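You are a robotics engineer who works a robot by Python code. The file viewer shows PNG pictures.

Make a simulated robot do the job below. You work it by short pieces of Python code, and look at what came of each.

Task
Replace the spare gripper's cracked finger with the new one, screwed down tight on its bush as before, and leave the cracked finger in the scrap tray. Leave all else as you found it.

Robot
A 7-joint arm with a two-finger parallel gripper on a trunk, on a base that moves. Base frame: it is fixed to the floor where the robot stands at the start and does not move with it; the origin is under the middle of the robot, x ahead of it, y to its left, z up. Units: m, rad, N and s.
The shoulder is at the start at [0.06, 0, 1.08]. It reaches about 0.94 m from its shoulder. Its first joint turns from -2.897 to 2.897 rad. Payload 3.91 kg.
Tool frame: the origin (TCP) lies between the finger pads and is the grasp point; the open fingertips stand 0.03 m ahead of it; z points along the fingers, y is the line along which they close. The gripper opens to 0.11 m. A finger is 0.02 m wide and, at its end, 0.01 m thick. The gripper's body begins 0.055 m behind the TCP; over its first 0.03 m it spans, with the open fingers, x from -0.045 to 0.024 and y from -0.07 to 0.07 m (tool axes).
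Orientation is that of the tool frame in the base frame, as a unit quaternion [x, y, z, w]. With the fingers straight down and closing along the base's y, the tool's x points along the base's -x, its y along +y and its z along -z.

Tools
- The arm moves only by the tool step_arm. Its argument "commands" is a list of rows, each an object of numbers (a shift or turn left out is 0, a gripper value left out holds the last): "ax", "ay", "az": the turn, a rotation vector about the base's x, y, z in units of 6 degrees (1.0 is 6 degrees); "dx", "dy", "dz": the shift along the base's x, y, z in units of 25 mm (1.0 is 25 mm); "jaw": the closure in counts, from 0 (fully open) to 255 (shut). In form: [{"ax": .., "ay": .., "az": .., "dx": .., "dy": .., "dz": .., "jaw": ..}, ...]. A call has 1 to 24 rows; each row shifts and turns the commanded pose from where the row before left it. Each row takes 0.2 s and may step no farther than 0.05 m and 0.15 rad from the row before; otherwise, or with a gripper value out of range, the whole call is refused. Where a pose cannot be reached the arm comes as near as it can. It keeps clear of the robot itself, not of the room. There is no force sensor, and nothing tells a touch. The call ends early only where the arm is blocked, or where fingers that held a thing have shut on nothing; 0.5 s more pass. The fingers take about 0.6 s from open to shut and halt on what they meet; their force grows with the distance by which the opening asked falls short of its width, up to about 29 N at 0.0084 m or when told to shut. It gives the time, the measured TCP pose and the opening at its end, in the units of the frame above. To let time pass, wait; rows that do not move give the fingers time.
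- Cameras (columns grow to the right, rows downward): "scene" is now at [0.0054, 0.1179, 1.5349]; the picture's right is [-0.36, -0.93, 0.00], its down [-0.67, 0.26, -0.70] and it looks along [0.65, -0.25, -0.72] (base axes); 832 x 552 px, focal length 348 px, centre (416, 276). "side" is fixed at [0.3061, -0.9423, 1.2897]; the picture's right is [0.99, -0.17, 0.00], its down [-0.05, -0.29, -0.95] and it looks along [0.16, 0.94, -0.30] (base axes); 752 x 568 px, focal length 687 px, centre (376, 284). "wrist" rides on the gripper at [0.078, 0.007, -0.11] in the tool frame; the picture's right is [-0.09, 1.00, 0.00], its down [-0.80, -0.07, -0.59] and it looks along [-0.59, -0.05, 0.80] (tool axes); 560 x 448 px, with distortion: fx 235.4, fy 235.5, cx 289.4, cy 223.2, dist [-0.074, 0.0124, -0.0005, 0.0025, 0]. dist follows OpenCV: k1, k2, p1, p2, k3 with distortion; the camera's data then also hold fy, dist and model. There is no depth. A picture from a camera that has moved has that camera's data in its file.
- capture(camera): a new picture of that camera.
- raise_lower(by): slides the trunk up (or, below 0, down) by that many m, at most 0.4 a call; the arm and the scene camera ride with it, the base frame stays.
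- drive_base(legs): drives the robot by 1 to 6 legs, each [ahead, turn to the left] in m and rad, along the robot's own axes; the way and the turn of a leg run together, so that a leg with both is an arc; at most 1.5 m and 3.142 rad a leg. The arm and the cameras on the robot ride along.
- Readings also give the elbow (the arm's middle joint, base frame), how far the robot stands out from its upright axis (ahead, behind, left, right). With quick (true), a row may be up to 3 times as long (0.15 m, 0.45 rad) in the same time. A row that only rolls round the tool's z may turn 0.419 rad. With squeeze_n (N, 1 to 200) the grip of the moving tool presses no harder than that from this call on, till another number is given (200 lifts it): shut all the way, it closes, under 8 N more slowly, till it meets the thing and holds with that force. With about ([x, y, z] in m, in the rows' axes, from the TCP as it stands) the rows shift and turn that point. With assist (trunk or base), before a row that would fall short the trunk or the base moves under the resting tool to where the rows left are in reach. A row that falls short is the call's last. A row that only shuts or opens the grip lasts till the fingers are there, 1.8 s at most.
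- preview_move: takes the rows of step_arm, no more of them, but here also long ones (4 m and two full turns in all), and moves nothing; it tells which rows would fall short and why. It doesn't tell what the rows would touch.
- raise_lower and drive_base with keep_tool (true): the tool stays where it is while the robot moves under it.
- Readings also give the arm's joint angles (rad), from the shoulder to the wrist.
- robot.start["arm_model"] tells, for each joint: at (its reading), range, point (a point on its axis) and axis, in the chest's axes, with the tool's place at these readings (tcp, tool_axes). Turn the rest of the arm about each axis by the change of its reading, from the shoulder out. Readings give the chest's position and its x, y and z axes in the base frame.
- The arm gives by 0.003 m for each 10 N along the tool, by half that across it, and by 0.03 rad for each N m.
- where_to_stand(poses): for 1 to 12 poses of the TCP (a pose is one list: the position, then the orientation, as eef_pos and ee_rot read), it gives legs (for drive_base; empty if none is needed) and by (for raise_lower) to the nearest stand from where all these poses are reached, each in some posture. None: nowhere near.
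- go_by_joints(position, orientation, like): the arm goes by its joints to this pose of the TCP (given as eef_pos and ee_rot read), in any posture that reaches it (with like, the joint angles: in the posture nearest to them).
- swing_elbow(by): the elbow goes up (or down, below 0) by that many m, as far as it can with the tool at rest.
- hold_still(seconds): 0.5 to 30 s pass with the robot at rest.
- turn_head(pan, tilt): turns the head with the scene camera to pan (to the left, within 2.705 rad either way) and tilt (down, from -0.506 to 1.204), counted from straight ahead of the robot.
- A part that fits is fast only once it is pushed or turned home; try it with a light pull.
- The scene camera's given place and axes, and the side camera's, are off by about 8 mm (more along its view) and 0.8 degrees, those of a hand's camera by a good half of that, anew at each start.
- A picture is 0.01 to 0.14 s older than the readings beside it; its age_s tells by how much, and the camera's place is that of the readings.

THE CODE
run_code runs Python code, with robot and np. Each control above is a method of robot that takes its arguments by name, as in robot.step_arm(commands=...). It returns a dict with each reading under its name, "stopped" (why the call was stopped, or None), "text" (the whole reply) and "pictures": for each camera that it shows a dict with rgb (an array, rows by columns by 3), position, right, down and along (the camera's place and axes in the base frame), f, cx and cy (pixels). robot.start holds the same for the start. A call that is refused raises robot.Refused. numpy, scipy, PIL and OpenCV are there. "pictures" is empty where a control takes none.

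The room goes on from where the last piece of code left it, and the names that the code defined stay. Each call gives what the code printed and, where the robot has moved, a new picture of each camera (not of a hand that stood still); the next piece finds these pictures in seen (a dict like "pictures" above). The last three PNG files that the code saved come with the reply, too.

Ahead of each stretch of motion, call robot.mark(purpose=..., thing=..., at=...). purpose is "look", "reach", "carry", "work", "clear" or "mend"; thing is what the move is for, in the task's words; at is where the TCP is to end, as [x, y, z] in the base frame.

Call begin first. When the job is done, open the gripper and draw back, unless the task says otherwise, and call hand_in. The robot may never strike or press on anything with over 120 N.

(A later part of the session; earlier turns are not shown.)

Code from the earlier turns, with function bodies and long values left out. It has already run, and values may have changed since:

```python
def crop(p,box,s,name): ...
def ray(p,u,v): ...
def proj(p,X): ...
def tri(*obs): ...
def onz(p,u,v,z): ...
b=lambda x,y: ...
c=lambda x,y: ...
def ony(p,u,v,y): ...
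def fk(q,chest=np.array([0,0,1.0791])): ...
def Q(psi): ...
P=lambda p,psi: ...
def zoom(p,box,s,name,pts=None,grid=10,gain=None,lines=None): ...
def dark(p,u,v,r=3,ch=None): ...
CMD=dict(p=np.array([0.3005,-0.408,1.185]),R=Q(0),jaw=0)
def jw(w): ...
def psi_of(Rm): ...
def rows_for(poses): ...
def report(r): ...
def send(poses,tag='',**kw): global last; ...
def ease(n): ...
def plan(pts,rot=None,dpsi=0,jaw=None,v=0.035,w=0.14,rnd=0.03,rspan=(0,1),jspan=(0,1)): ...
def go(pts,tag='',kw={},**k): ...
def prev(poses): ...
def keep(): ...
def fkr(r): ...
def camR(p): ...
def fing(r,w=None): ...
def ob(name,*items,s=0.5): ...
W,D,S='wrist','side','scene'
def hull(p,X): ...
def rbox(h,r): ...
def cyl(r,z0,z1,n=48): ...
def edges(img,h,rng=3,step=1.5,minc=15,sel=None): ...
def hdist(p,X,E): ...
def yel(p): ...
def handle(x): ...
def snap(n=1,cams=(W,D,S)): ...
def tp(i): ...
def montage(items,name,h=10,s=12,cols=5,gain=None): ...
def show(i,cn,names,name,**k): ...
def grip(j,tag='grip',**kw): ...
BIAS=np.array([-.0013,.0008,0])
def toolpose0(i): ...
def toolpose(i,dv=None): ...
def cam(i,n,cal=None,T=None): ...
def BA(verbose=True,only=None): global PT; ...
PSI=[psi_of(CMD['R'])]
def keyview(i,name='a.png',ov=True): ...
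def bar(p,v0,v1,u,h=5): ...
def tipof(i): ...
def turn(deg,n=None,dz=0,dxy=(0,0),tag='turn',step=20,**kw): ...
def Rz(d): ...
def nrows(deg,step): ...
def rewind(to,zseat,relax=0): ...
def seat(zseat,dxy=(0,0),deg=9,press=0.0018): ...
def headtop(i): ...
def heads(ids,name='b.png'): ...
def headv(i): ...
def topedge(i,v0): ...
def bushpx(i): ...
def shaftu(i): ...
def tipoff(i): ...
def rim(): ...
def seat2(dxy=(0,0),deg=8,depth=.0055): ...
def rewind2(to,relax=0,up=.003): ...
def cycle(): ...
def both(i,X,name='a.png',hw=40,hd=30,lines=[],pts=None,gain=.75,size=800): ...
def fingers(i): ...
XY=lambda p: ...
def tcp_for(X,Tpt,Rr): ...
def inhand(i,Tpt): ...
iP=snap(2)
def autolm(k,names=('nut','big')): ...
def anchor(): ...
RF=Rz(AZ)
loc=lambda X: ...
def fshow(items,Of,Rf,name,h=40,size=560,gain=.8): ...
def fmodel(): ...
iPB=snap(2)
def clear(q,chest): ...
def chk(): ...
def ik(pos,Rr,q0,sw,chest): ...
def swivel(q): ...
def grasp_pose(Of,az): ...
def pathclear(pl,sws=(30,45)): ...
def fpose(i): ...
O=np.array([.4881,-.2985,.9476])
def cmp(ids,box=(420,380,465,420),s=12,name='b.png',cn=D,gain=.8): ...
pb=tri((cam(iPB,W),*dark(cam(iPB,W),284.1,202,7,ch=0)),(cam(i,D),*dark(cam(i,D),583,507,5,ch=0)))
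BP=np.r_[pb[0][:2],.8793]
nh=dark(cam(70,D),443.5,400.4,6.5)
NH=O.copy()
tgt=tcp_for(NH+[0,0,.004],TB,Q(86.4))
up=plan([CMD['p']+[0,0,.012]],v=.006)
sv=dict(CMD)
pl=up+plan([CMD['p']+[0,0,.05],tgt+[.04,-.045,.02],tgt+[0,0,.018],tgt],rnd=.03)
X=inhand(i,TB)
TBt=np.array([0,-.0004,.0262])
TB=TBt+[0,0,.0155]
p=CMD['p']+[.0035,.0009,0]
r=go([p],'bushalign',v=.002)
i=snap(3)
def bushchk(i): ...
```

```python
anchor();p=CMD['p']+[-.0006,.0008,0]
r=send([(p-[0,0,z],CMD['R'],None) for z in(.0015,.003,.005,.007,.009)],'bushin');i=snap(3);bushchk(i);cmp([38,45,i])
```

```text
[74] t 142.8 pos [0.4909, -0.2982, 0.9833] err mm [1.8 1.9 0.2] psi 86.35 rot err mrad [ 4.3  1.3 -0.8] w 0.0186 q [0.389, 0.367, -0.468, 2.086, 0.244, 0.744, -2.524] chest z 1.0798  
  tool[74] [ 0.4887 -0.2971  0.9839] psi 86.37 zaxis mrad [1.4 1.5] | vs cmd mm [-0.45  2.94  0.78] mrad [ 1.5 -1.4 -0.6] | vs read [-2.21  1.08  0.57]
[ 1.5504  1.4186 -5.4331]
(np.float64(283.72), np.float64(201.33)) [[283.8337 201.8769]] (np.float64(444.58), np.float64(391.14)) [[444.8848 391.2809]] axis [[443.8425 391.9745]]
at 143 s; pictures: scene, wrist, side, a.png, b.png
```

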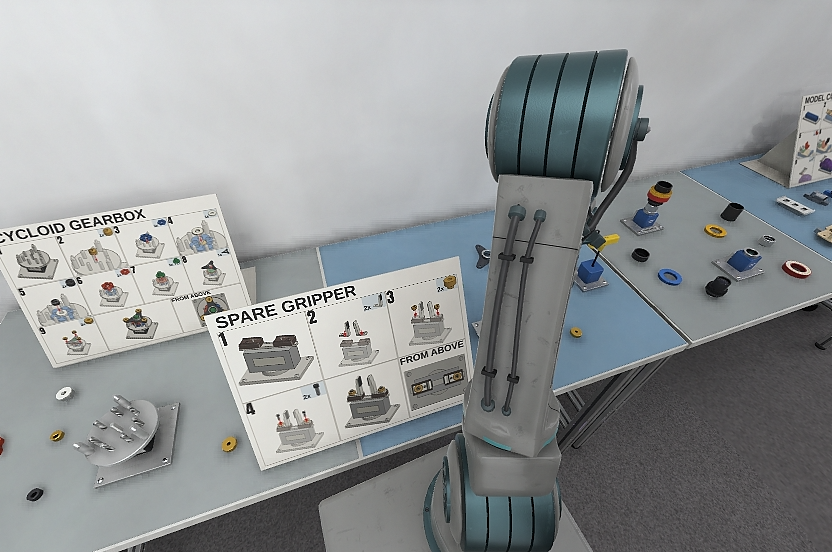

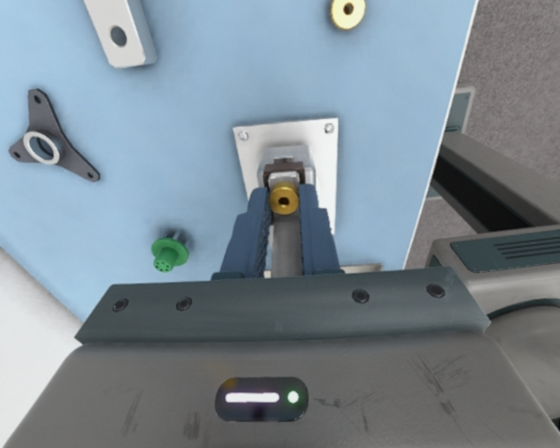

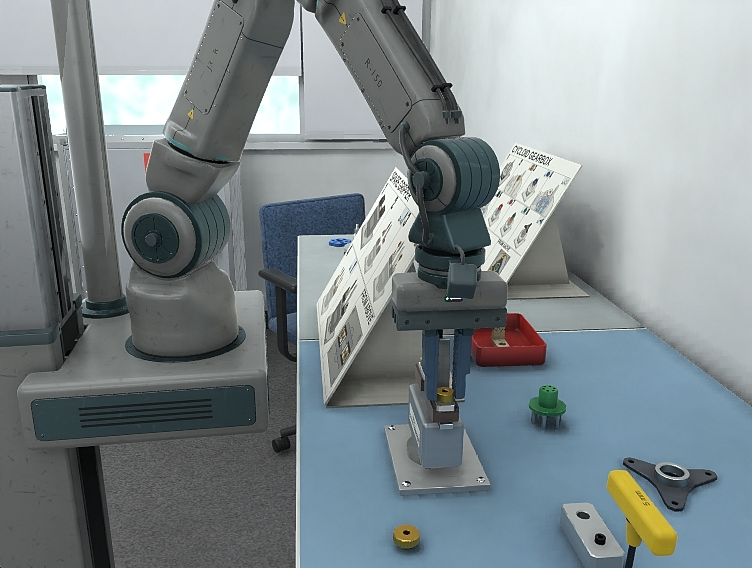

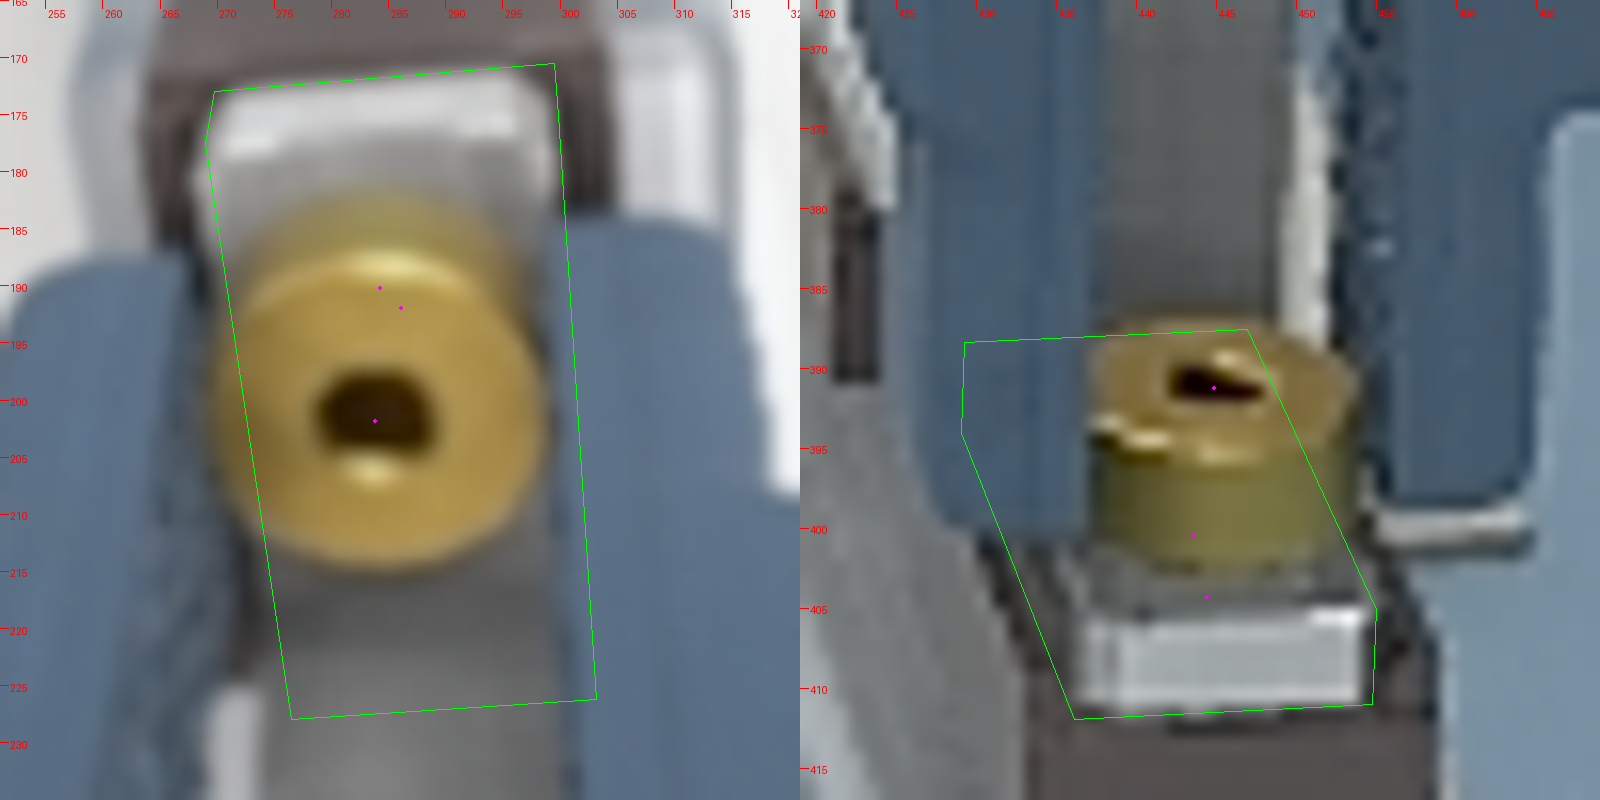

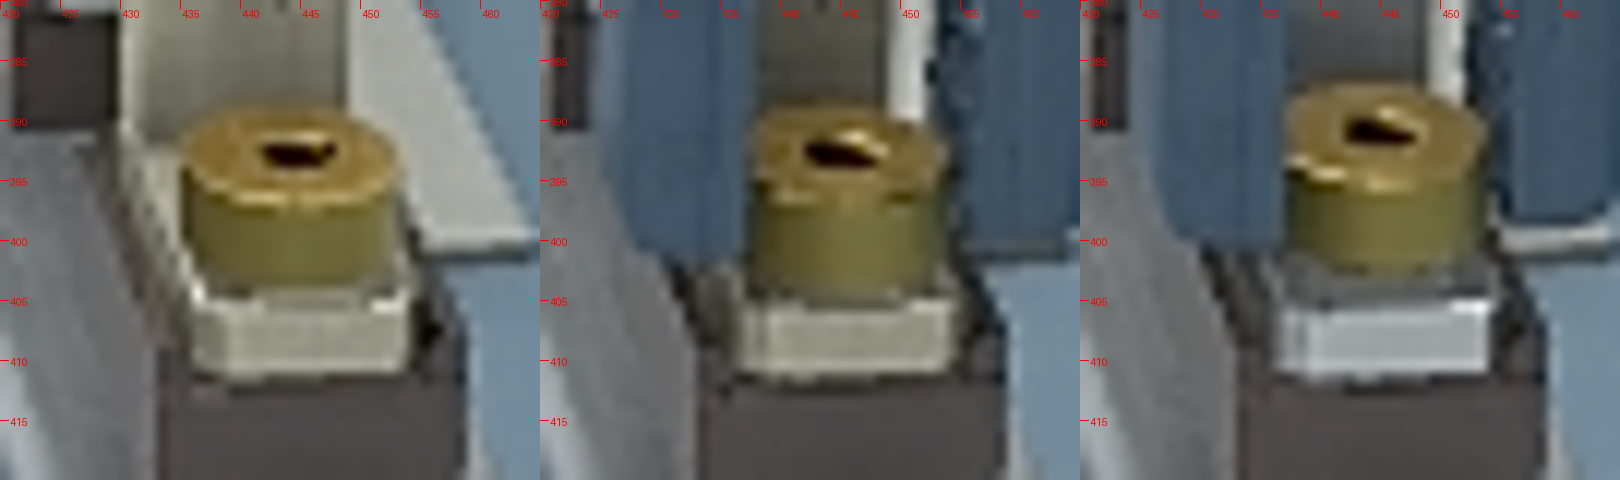

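```python
robot.mark(purpose="work",thing="bush",at=[0.488,-0.2985,0.982])
p=CMD['p']+[-.0007,-.0007,0]
r=send([(p-[0,0,z],CMD['R'],None) for z in(.0015,.003,.005)],'bushpress');i=snap(3);bushchk(i);cmp([38,45,i]);print(dark(cam(38,D),444.4,392.8,4,ch=0))
```

```text
[75] t 143.5 pos [0.4896, -0.2989, 0.9816] err mm [1.2 1.9 3.5] psi 86.35 rot err mrad [ 4.3  1.3 -0.8] w 0.0186 q [0.394, 0.374, -0.464, 2.087, 0.25, 0.737, -2.529] chest z 1.08  
  tool[75] [ 0.4882 -0.2982  0.9809] psi 86.42 zaxis mrad [3.1 0. ] | vs cmd mm [-0.2   2.51  2.78] mrad [ 0.  -3.1  0.4] | vs read [-1.35  0.66 -0.73]
[ 1.1781  0.2323 -8.4291]
(np.float64(283.7), np.float64(201.34)) [[283.8337 201.8769]] (np.float64(444.87), np.float64(393.21)) [[444.7209 394.3385]] axis [[443.752  394.5176]]
(np.float64(444.71), np.float64(392.96))
at 144 s; pictures: scene, wrist, side, a.png, b.png
```

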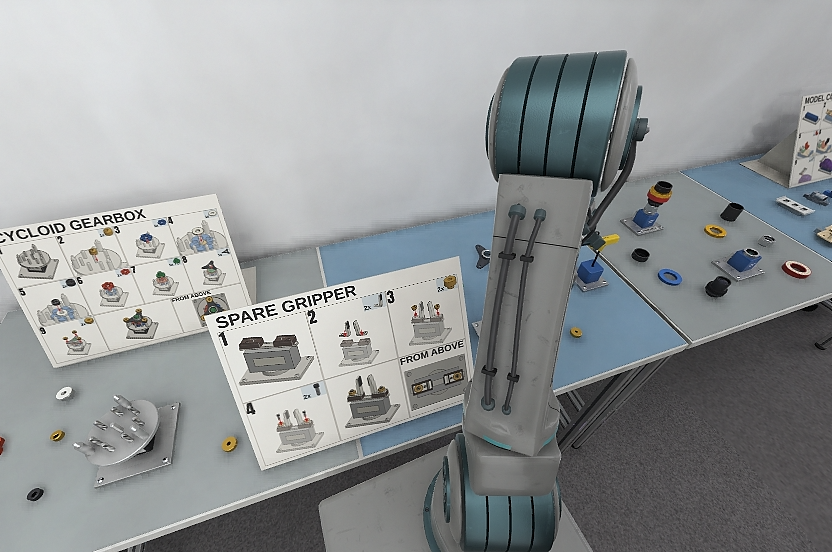

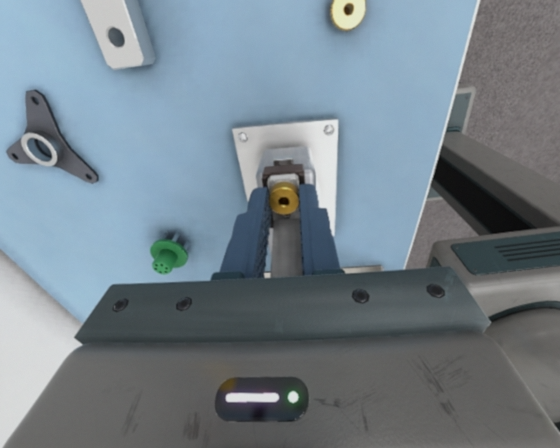

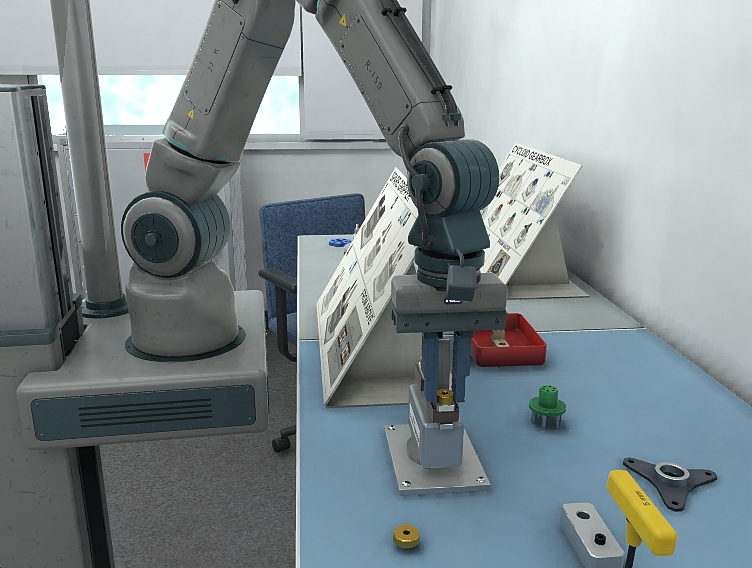

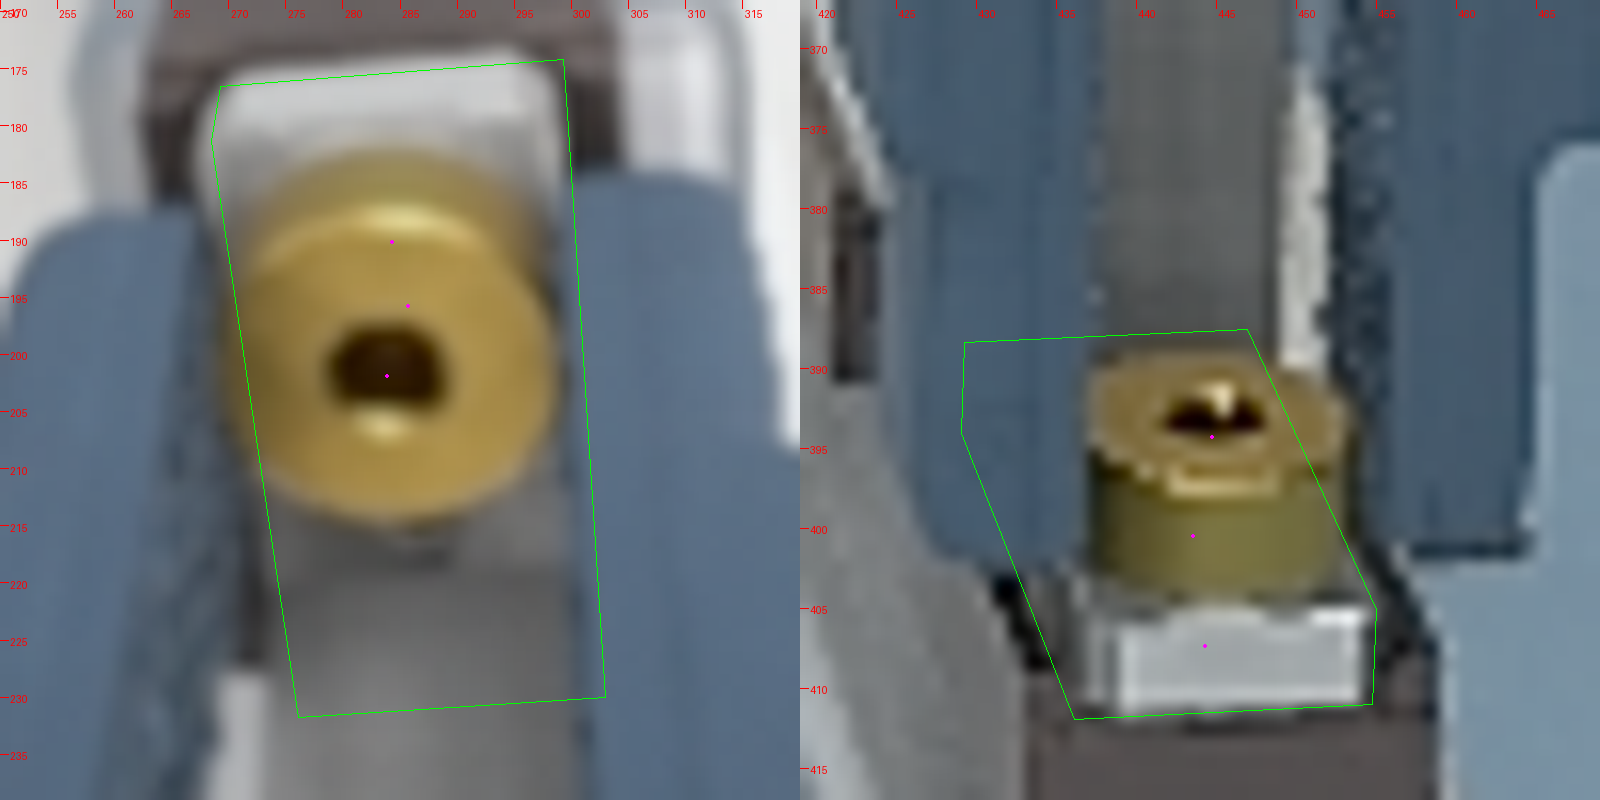

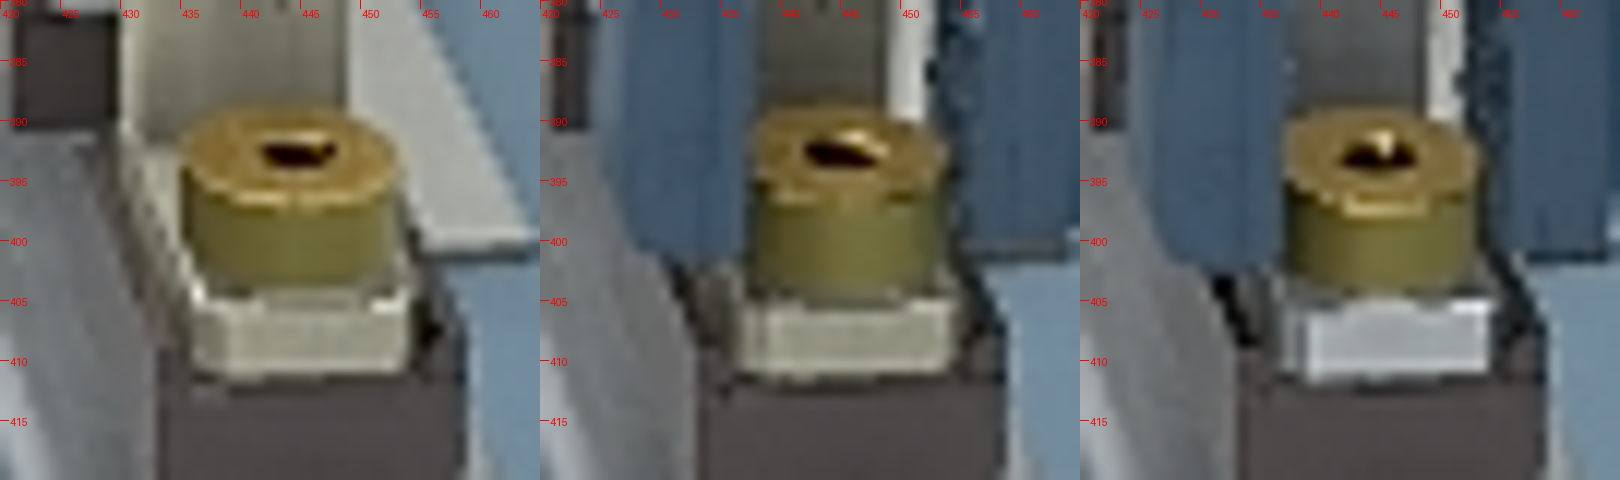

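```python
robot.mark(purpose="clear",thing="bush",at=[0.488,-0.30,1.01])
p=CMD['p']+[-.0004,0,.0027]
r=send([(p,CMD['R'],None),(p,CMD['R'],jw(.034))],'release');i=snap(3);iRB=i;anchor()
sp=tri((cam(iP,W),284.7,199.4),(cam(iP,D),600.4,539.3));print(sp,PT['small']);SP=sp[0]
robot.mark(purpose="reach",thing="screw",at=[float(SP[0]),float(SP[1]),0.9015])
tgt=np.r_[SP[:2],.907]-BIAS
up=plan([CMD['p']+[0,0,.018]],v=.012);sv=dict(CMD);CMD['p']=up[-1][0]
pl=up+plan([CMD['p']+[.035,-.045,.012],tgt+[0,0,.045],tgt],dpsi=92-PSI[0],rnd=.03,jaw=jw(.024),jspan=(.3,.7));CMD.update(sv)
r=send(pl,'toscrew');PSI[0]=92;i=snap(3)
both(i,SP,hw=35,hd=25,lines=fingers(i)+[cyl(.0046,-.00275,.00275)+SP]);print((toolpose(i)[0]-SP)*1e3,dark(cam(i,W),*proj(cam(i,W),SP)[0],11),proj(cam(i,W),SP))
cmp([38,i])
```

```text
[76] t 144.2 pos [0.49, -0.2983, 0.9813] err mm [2.  2.5 0.5] psi 86.35 rot err mrad [ 4.3  1.3 -0.8] w 0.0337 q [0.396, 0.372, -0.464, 2.089, 0.25, 0.735, -2.529] chest z 1.0797  
  tool[76] [ 0.4886 -0.298   0.9809] psi 86.43 zaxis mrad [0.5 0.4] | vs cmd mm [0.6  2.73 0.13] mrad [ 0.4 -0.5  0.5] | vs read [-1.35  0.28 -0.38]
(array([ 0.5978, -0.4503,  0.8735]), [0.0, 0.0]) [ 0.5984 -0.4499  0.87  ]
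[77] t 146.9 pos [0.6003, -0.4497, 0.9072] err mm [1.2 1.4 0.2] psi 91.78 rot err mrad [ 2.9 -2.8 -3.8] w 0.0233 q [0.62, 0.874, -0.351, 1.408, 0.344, 0.92, -2.669] chest z 1.0799  
  tool[77] [ 0.5991 -0.4486  0.9076] psi 91.80 zaxis mrad [3.7 2.2] | vs cmd mm [-0.03  2.46  0.64] mrad [ 2.2 -3.7 -3.5] | vs read [-1.22  1.06  0.44]
[ 1.2663  1.6637 34.1412] (np.float64(285.1), np.float64(194.08)) [[286.5747 193.2357]]
at 147 s; pictures: scene, wrist, side, a.png, b.png
```

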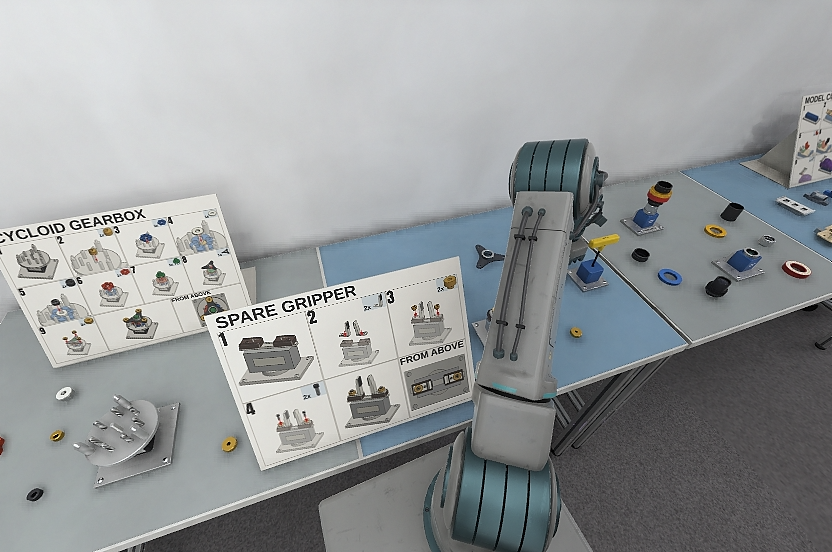

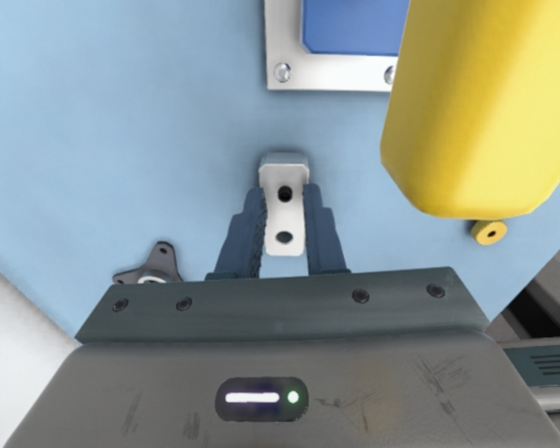

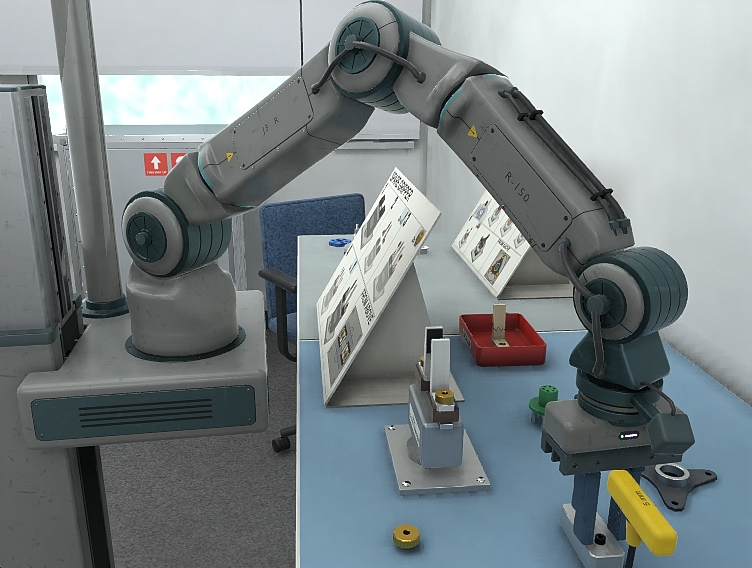

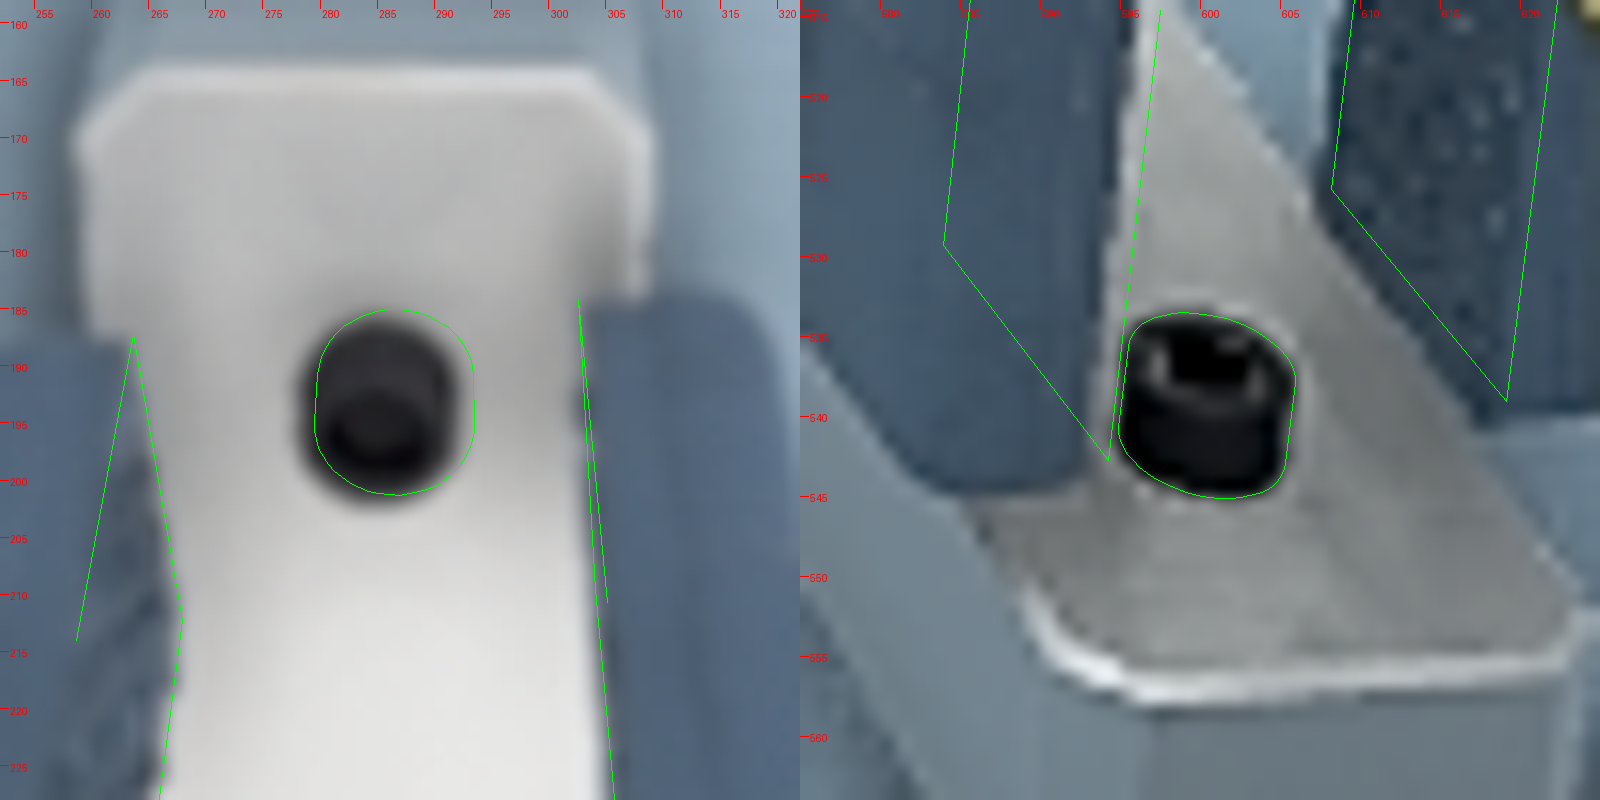

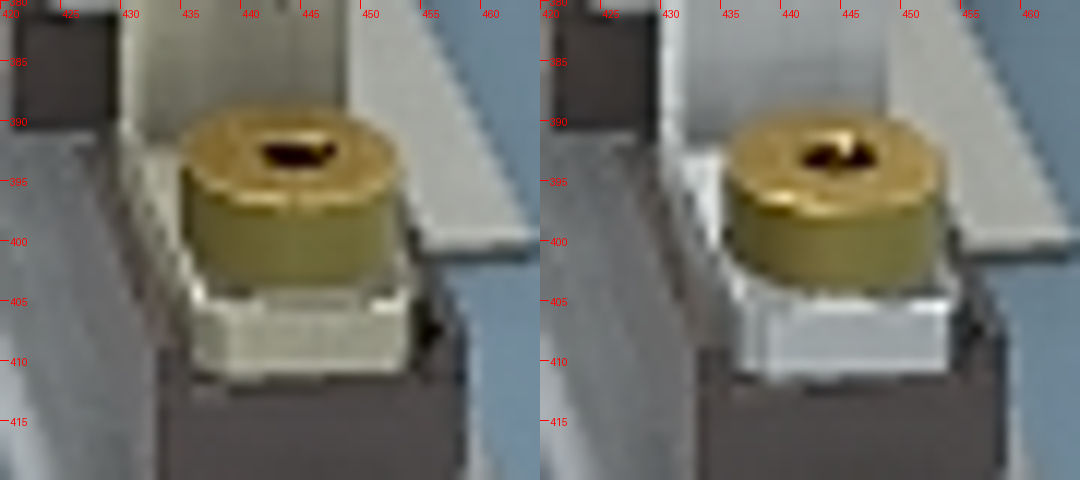

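```python
anchor();p=CMD['p']+[-.0003,-.001,-.0055]
r=send([(CMD['p']+[-.0002,-.0006,-.003],CMD['R'],jw(.02)),(p,CMD['R'],jw(.016))],'screwdown');i=snap(2)
print(dark(cam(i,W),*proj(cam(i,W),SP)[0],10))
assert toolpose(i)[0][2]<.9032
r=grip(255,'gripscrew',squeeze_n=25);i=snap(3);iS2=i
both(i,SP,hw=35,hd=25,lines=fingers(i))
```

```text
[78] t 147.6 pos [0.5984, -0.4534, 0.9016] err mm [-1.7 -3.  -0.5] psi 91.78 rot err mrad [ 2.9 -2.8 -3.8] w 0.0165 q [0.628, 0.885, -0.347, 1.401, 0.346, 0.915, -2.674] chest z 1.0799  
  tool[78] [ 0.5967 -0.4522  0.9019] psi 91.72 zaxis mrad [4.5 2.6] | vs cmd mm [-3.35 -1.73 -0.28] mrad [ 2.6 -4.5 -4.9] | vs read [-1.67  1.23  0.26]
(np.float64(283.09), np.float64(202.68))
[79] t 148.4 pos [0.598, -0.4518, 0.9021] err mm [-2.1 -1.4 -0. ] psi 91.62 rot err mrad [-7.  -1.5 -6.6] w 0.0089 q [0.621, 0.881, -0.351, 1.41, 0.342, 0.904, -2.669] chest z 1.0799  
  tool[79] [ 0.5976 -0.4515  0.9025] psi 91.84 zaxis mrad [ 3.8 -5.6] | vs cmd mm [-2.47 -1.07  0.35] mrad [-5.5 -3.8 -2.9] | vs read [-0.39  0.29  0.39]
at 148 s; pictures: scene, wrist, side, a.png
```

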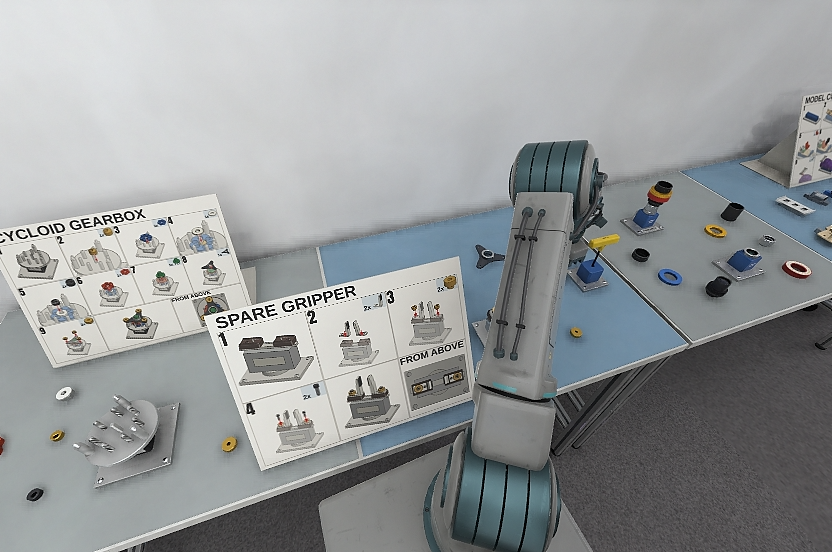

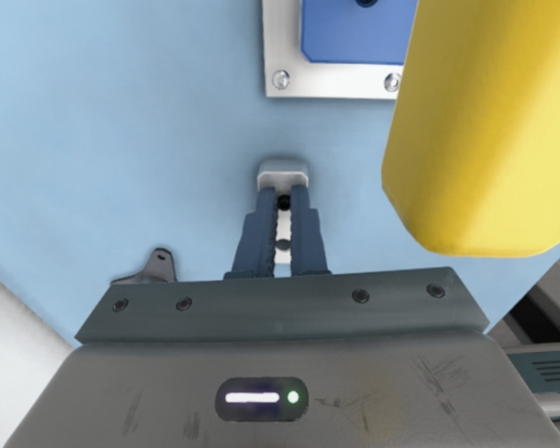

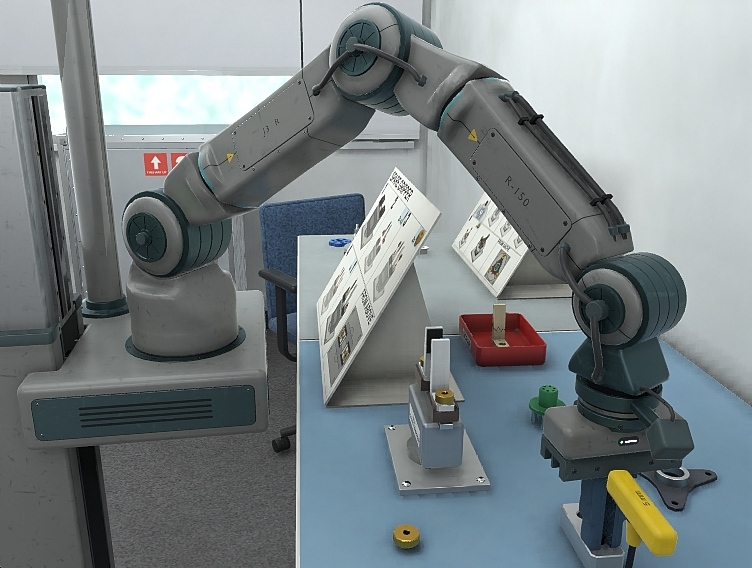

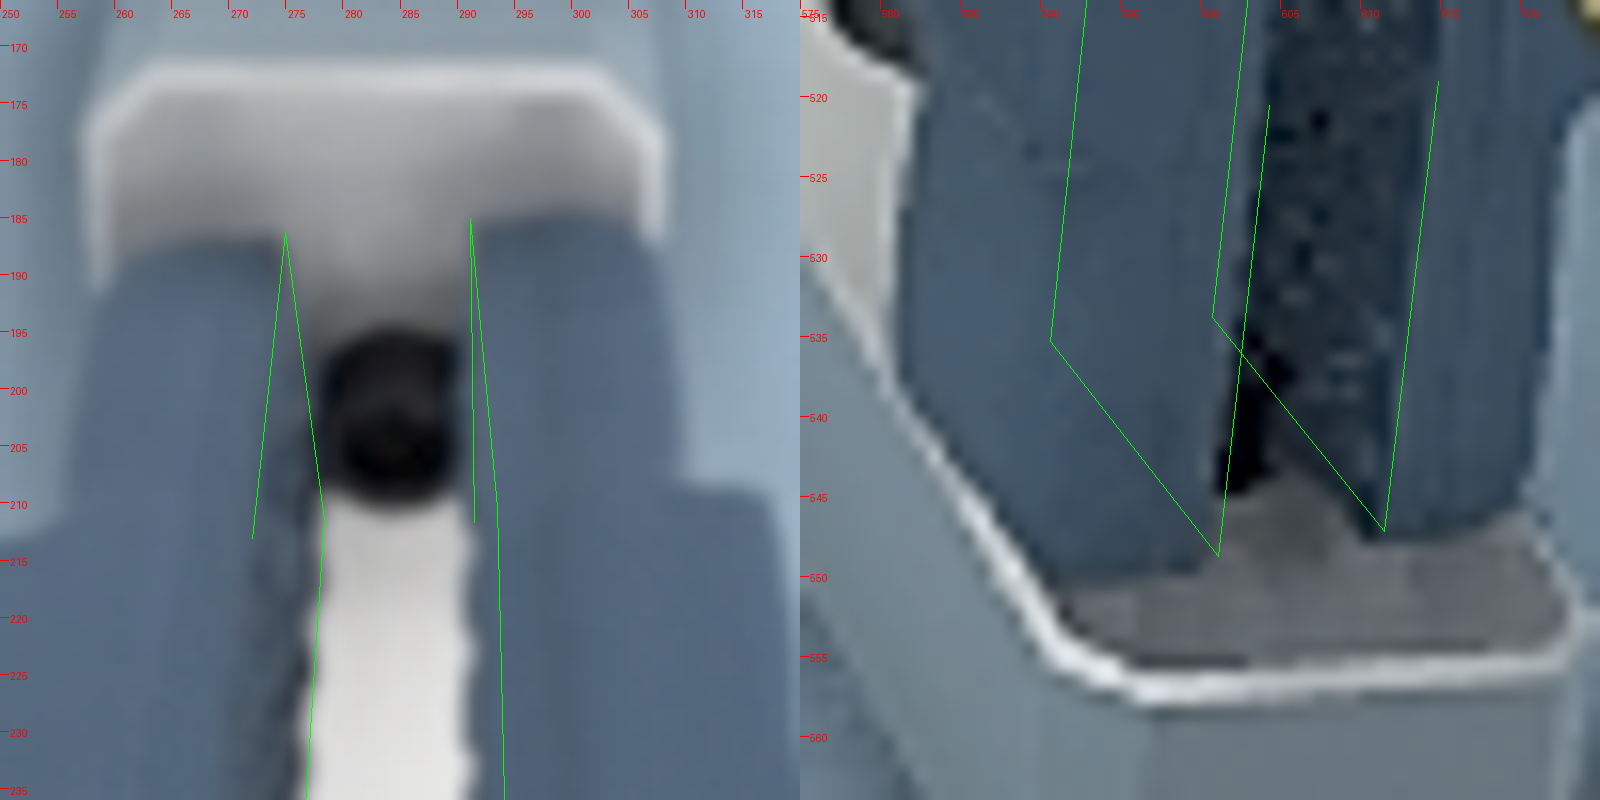

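```python
anchor();TS=np.array([-.0013,-.0001,.0495]);BT=np.array([.4884,-.2986,.9565])
robot.mark(purpose="carry",thing="screw",at=[0.488,-0.2995,0.992])
tgt=tcp_for(BT+[0,0,.008],TS,Q(86.4))
up=plan([CMD['p']+[0.0003,0,.024]],v=.008);sv=dict(CMD);CMD['p']=up[-1][0]
pl=up+plan([CMD['p']+[0,0,.06],tgt+[.04,-.05,.015],tgt+[0,0,.012],tgt],dpsi=86.4-PSI[0],rnd=.03);CMD.update(sv)
r=send(pl,'screwcarry');PSI[0]=86.4;i=snap(3)
def screwchk(i):
    X=inhand(i,TS);print((X-BT)*1e3)
    both(i,BT+[0,0,.008],pts=[X,BT,np.r_[BT[:2],X[2]]],hw=25,hd=20)
    print('W',proj(cam(i,W),[X,BT]),'D',proj(cam(i,D),[X,BT]))
screwchk(i)
```

```text
[80] t 152.1 pos [0.4869, -0.3015, 1.0137] err mm [-2.6 -0.8 -0.3] psi 86.35 rot err mrad [-1.3  4.3 -0.8] w 0.0089 q [0.377, 0.314, -0.489, 2.054, 0.195, 0.822, -2.487] chest z 1.0807  
  tool[80] [ 0.4861 -0.301   1.0133] psi 86.27 zaxis mrad [-3.9 -2.2] | vs cmd mm [-3.45 -0.34 -0.66] mrad [-2.3  3.9 -2.3] | vs read [-0.83  0.47 -0.36]
[-2.3419 -1.255   7.3369]
W [[285.0539 186.5157]
 [282.3793 183.8543]] D [[442.9581 387.3884]
 [444.5596 392.9507]]
at 152 s; pictures: scene, wrist, side, a.png
```

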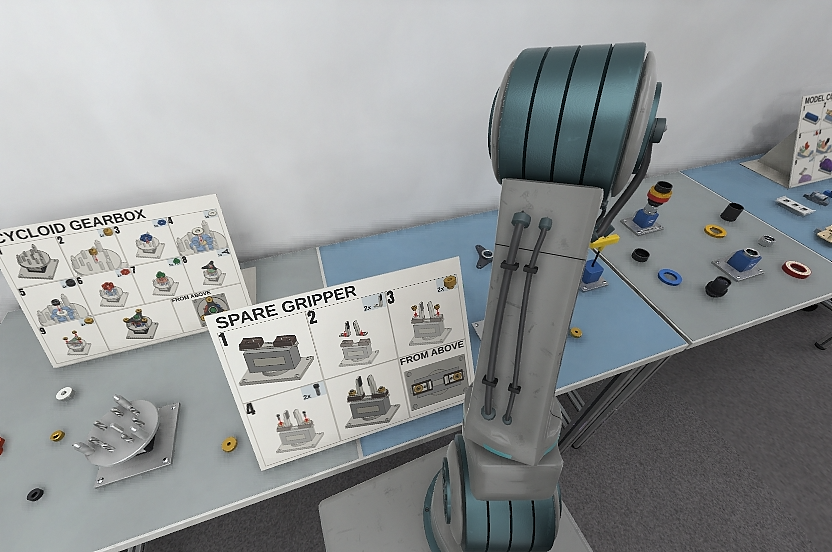

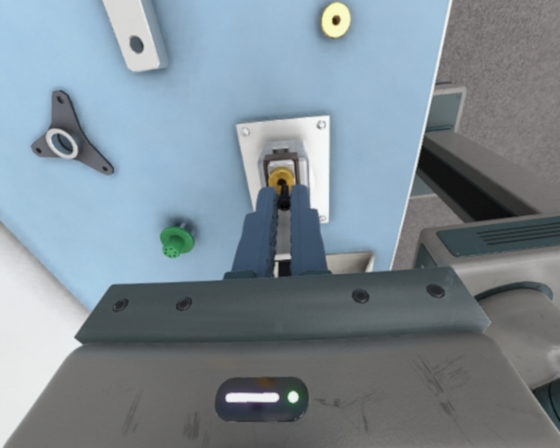

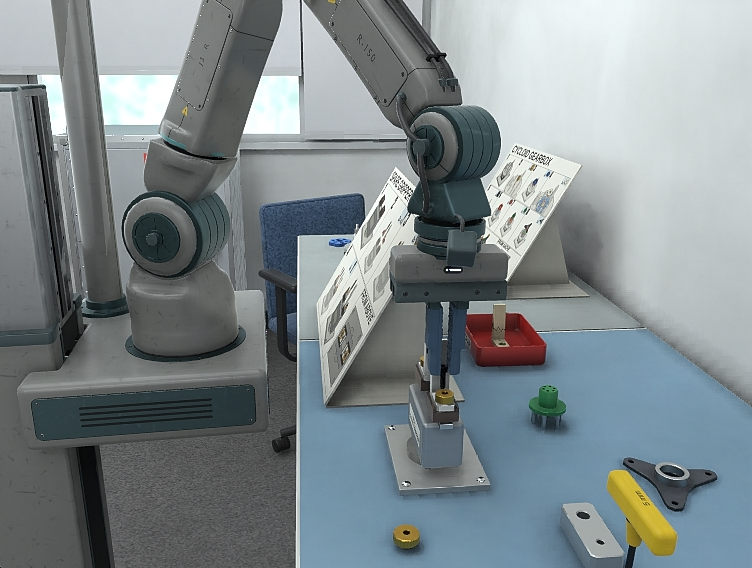

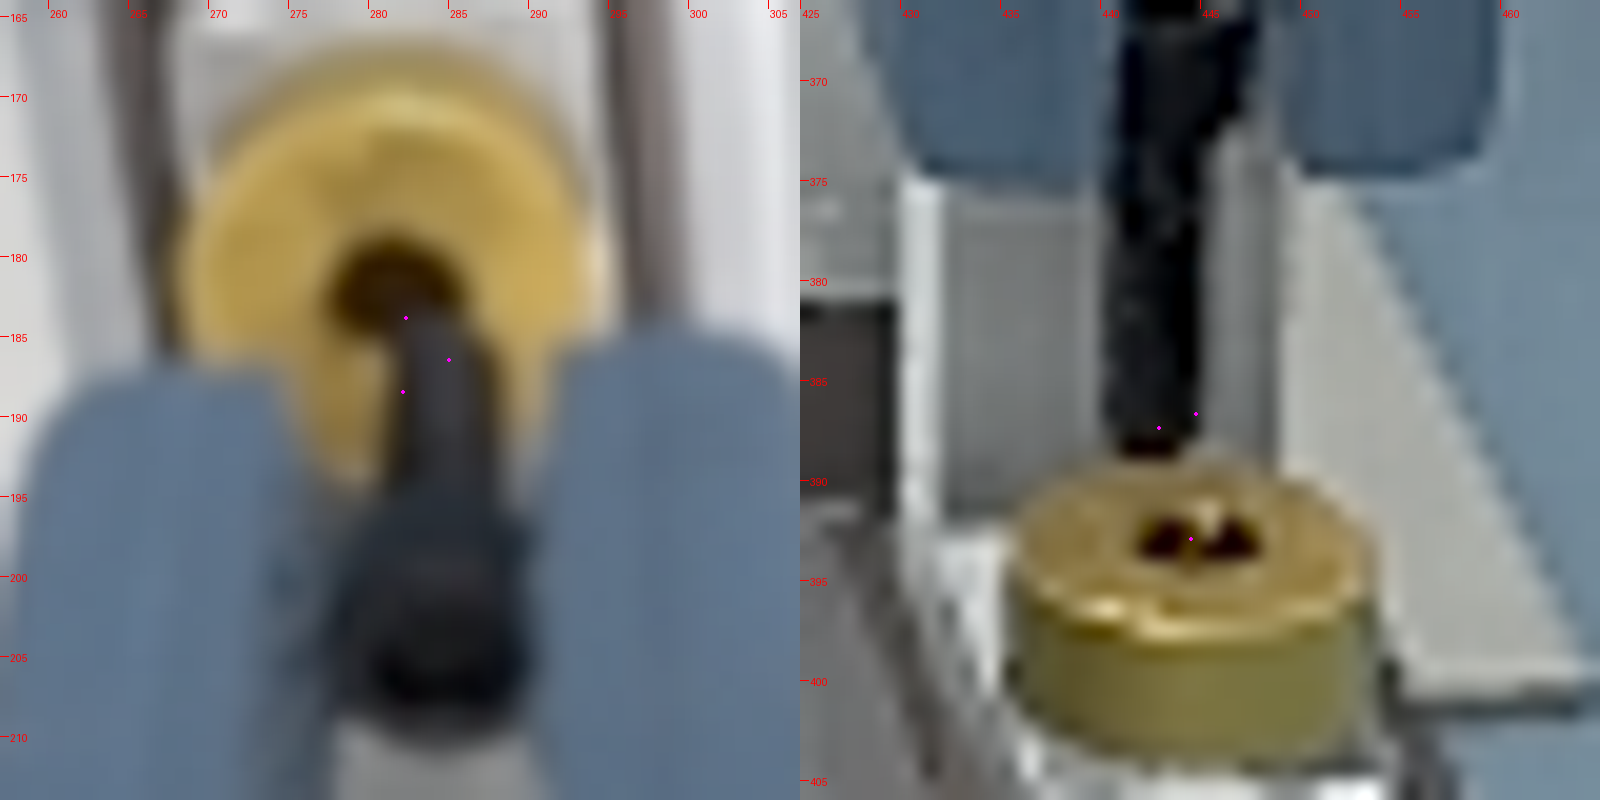

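```python
w,d=cam(80,W),cam(80,D)
A=tri((w,281.7,182.5),(d,444.7,393.0));B=tri((w,284.9,186.7),(d,442.5,387.8));e=B[0]-A[0];print(A,B,e*1e3)
anchor();p=CMD['p']-[e[0],e[1],e[2]-.0025]
r=go([p],'screwalign',v=.003);i=snap(3);screwchk(i)
```

```text
(array([ 0.4884, -0.3   ,  0.9571]), [0.0003, 0.0003]) (array([ 0.486 , -0.2992,  0.963 ]), [0.0003, 0.0003]) [-2.3791  0.8106  5.8916]
[81] t 152.7 pos [0.4904, -0.3043, 1.0101] err mm [ 0.7 -1.7  0.2] psi 86.35 rot err mrad [ 0.1  2.8 -0.8] w 0.0089 q [0.379, 0.328, -0.483, 2.047, 0.202, 0.815, -2.489] chest z 1.0807  
  tool[81] [ 0.4897 -0.303   1.0103] psi 86.22 zaxis mrad [-2.3 -1.8] | vs cmd mm [-0.01 -0.32  0.32] mrad [-1.8  2.3 -3.2] | vs read [-0.66  1.34  0.17]
[ 1.4056 -3.161   4.2648]
W [[285.0539 186.5157]
 [287.6737 187.3065]] D [[446.7671 390.547 ]
 [444.5596 392.9507]]
at 153 s; pictures: scene, wrist, side, a.png
```

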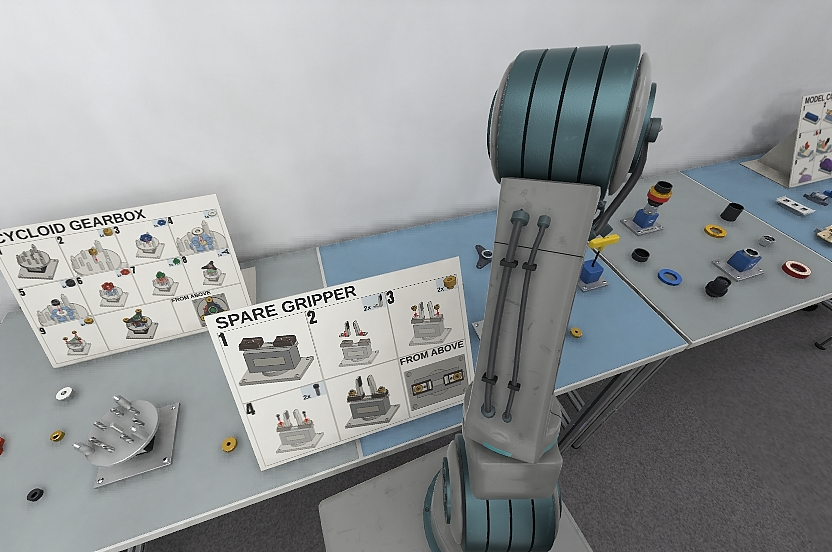

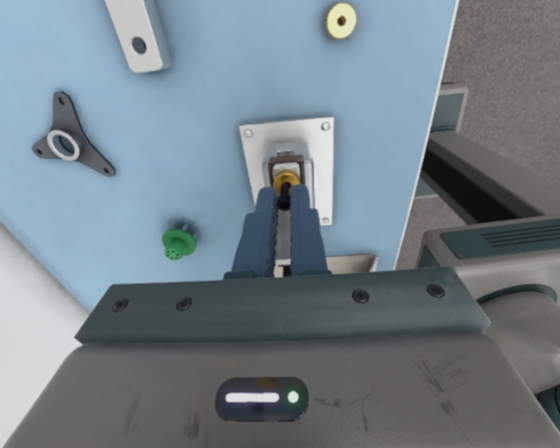

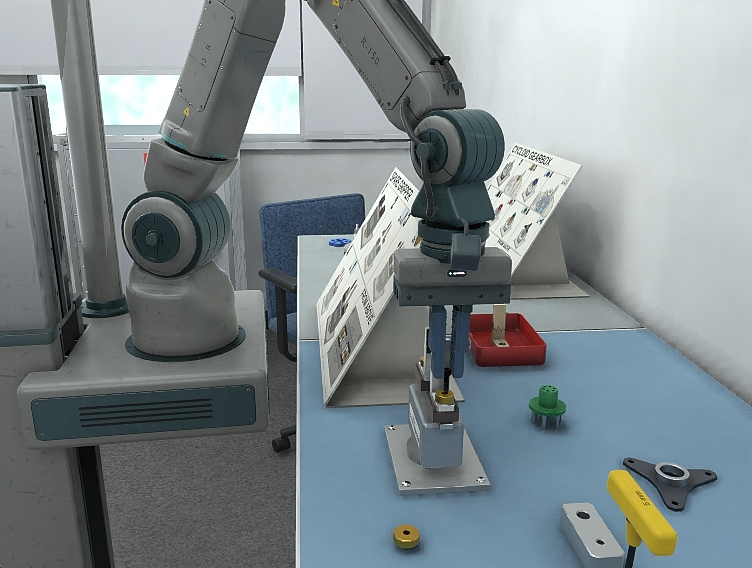

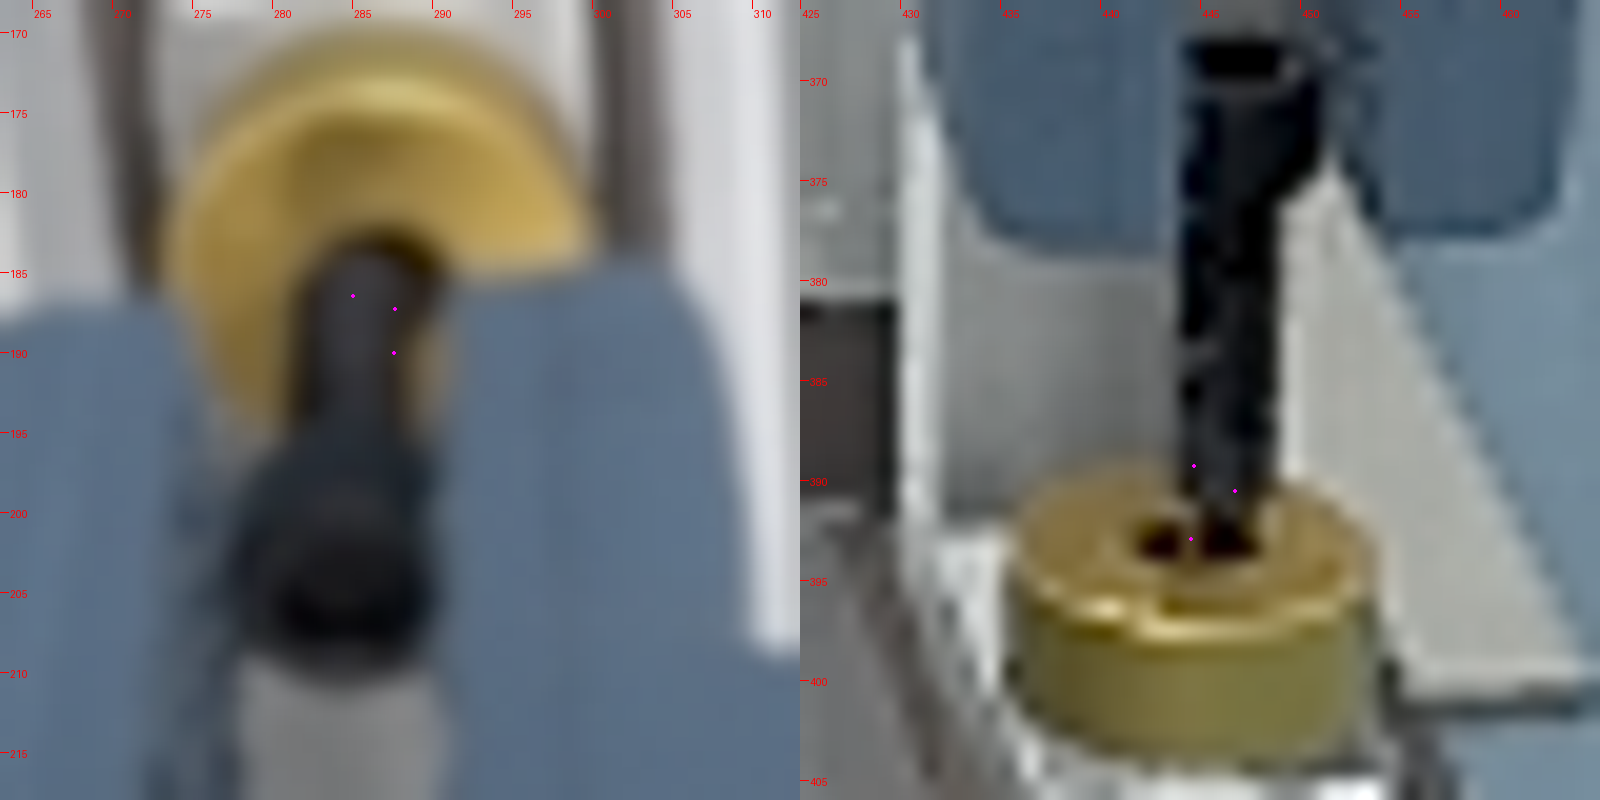

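```python
anchor();p=CMD['p']+[-.001,.0008,0]
r=send([(p-[0,0,.001],CMD['R'],None),(p-[0,0,.0025],CMD['R'],None)],'screwalign');i=snap(3);screwchk(i)
```

```text
[82] t 153.4 pos [0.4897, -0.3019, 1.0077] err mm [-0.3  1.1 -0.1] psi 86.35 rot err mrad [-1.3  4.3 -0.8] w 0.0089 q [0.379, 0.326, -0.482, 2.058, 0.204, 0.806, -2.489] chest z 1.0807  
  tool[82] [ 0.4884 -0.3009  1.0082] psi 86.33 zaxis mrad [-3.4 -1.7] | vs cmd mm [-1.68  2.06  0.45] mrad [-1.7  3.4 -1.3] | vs read [-1.34  1.    0.51]
[-0.0298 -1.0956  2.2102]
W [[285.0539 186.5157]
 [285.2906 186.4247]] D [[444.8735 391.5343]
 [444.5596 392.9507]]
at 153 s; pictures: scene, wrist, side, a.png
```

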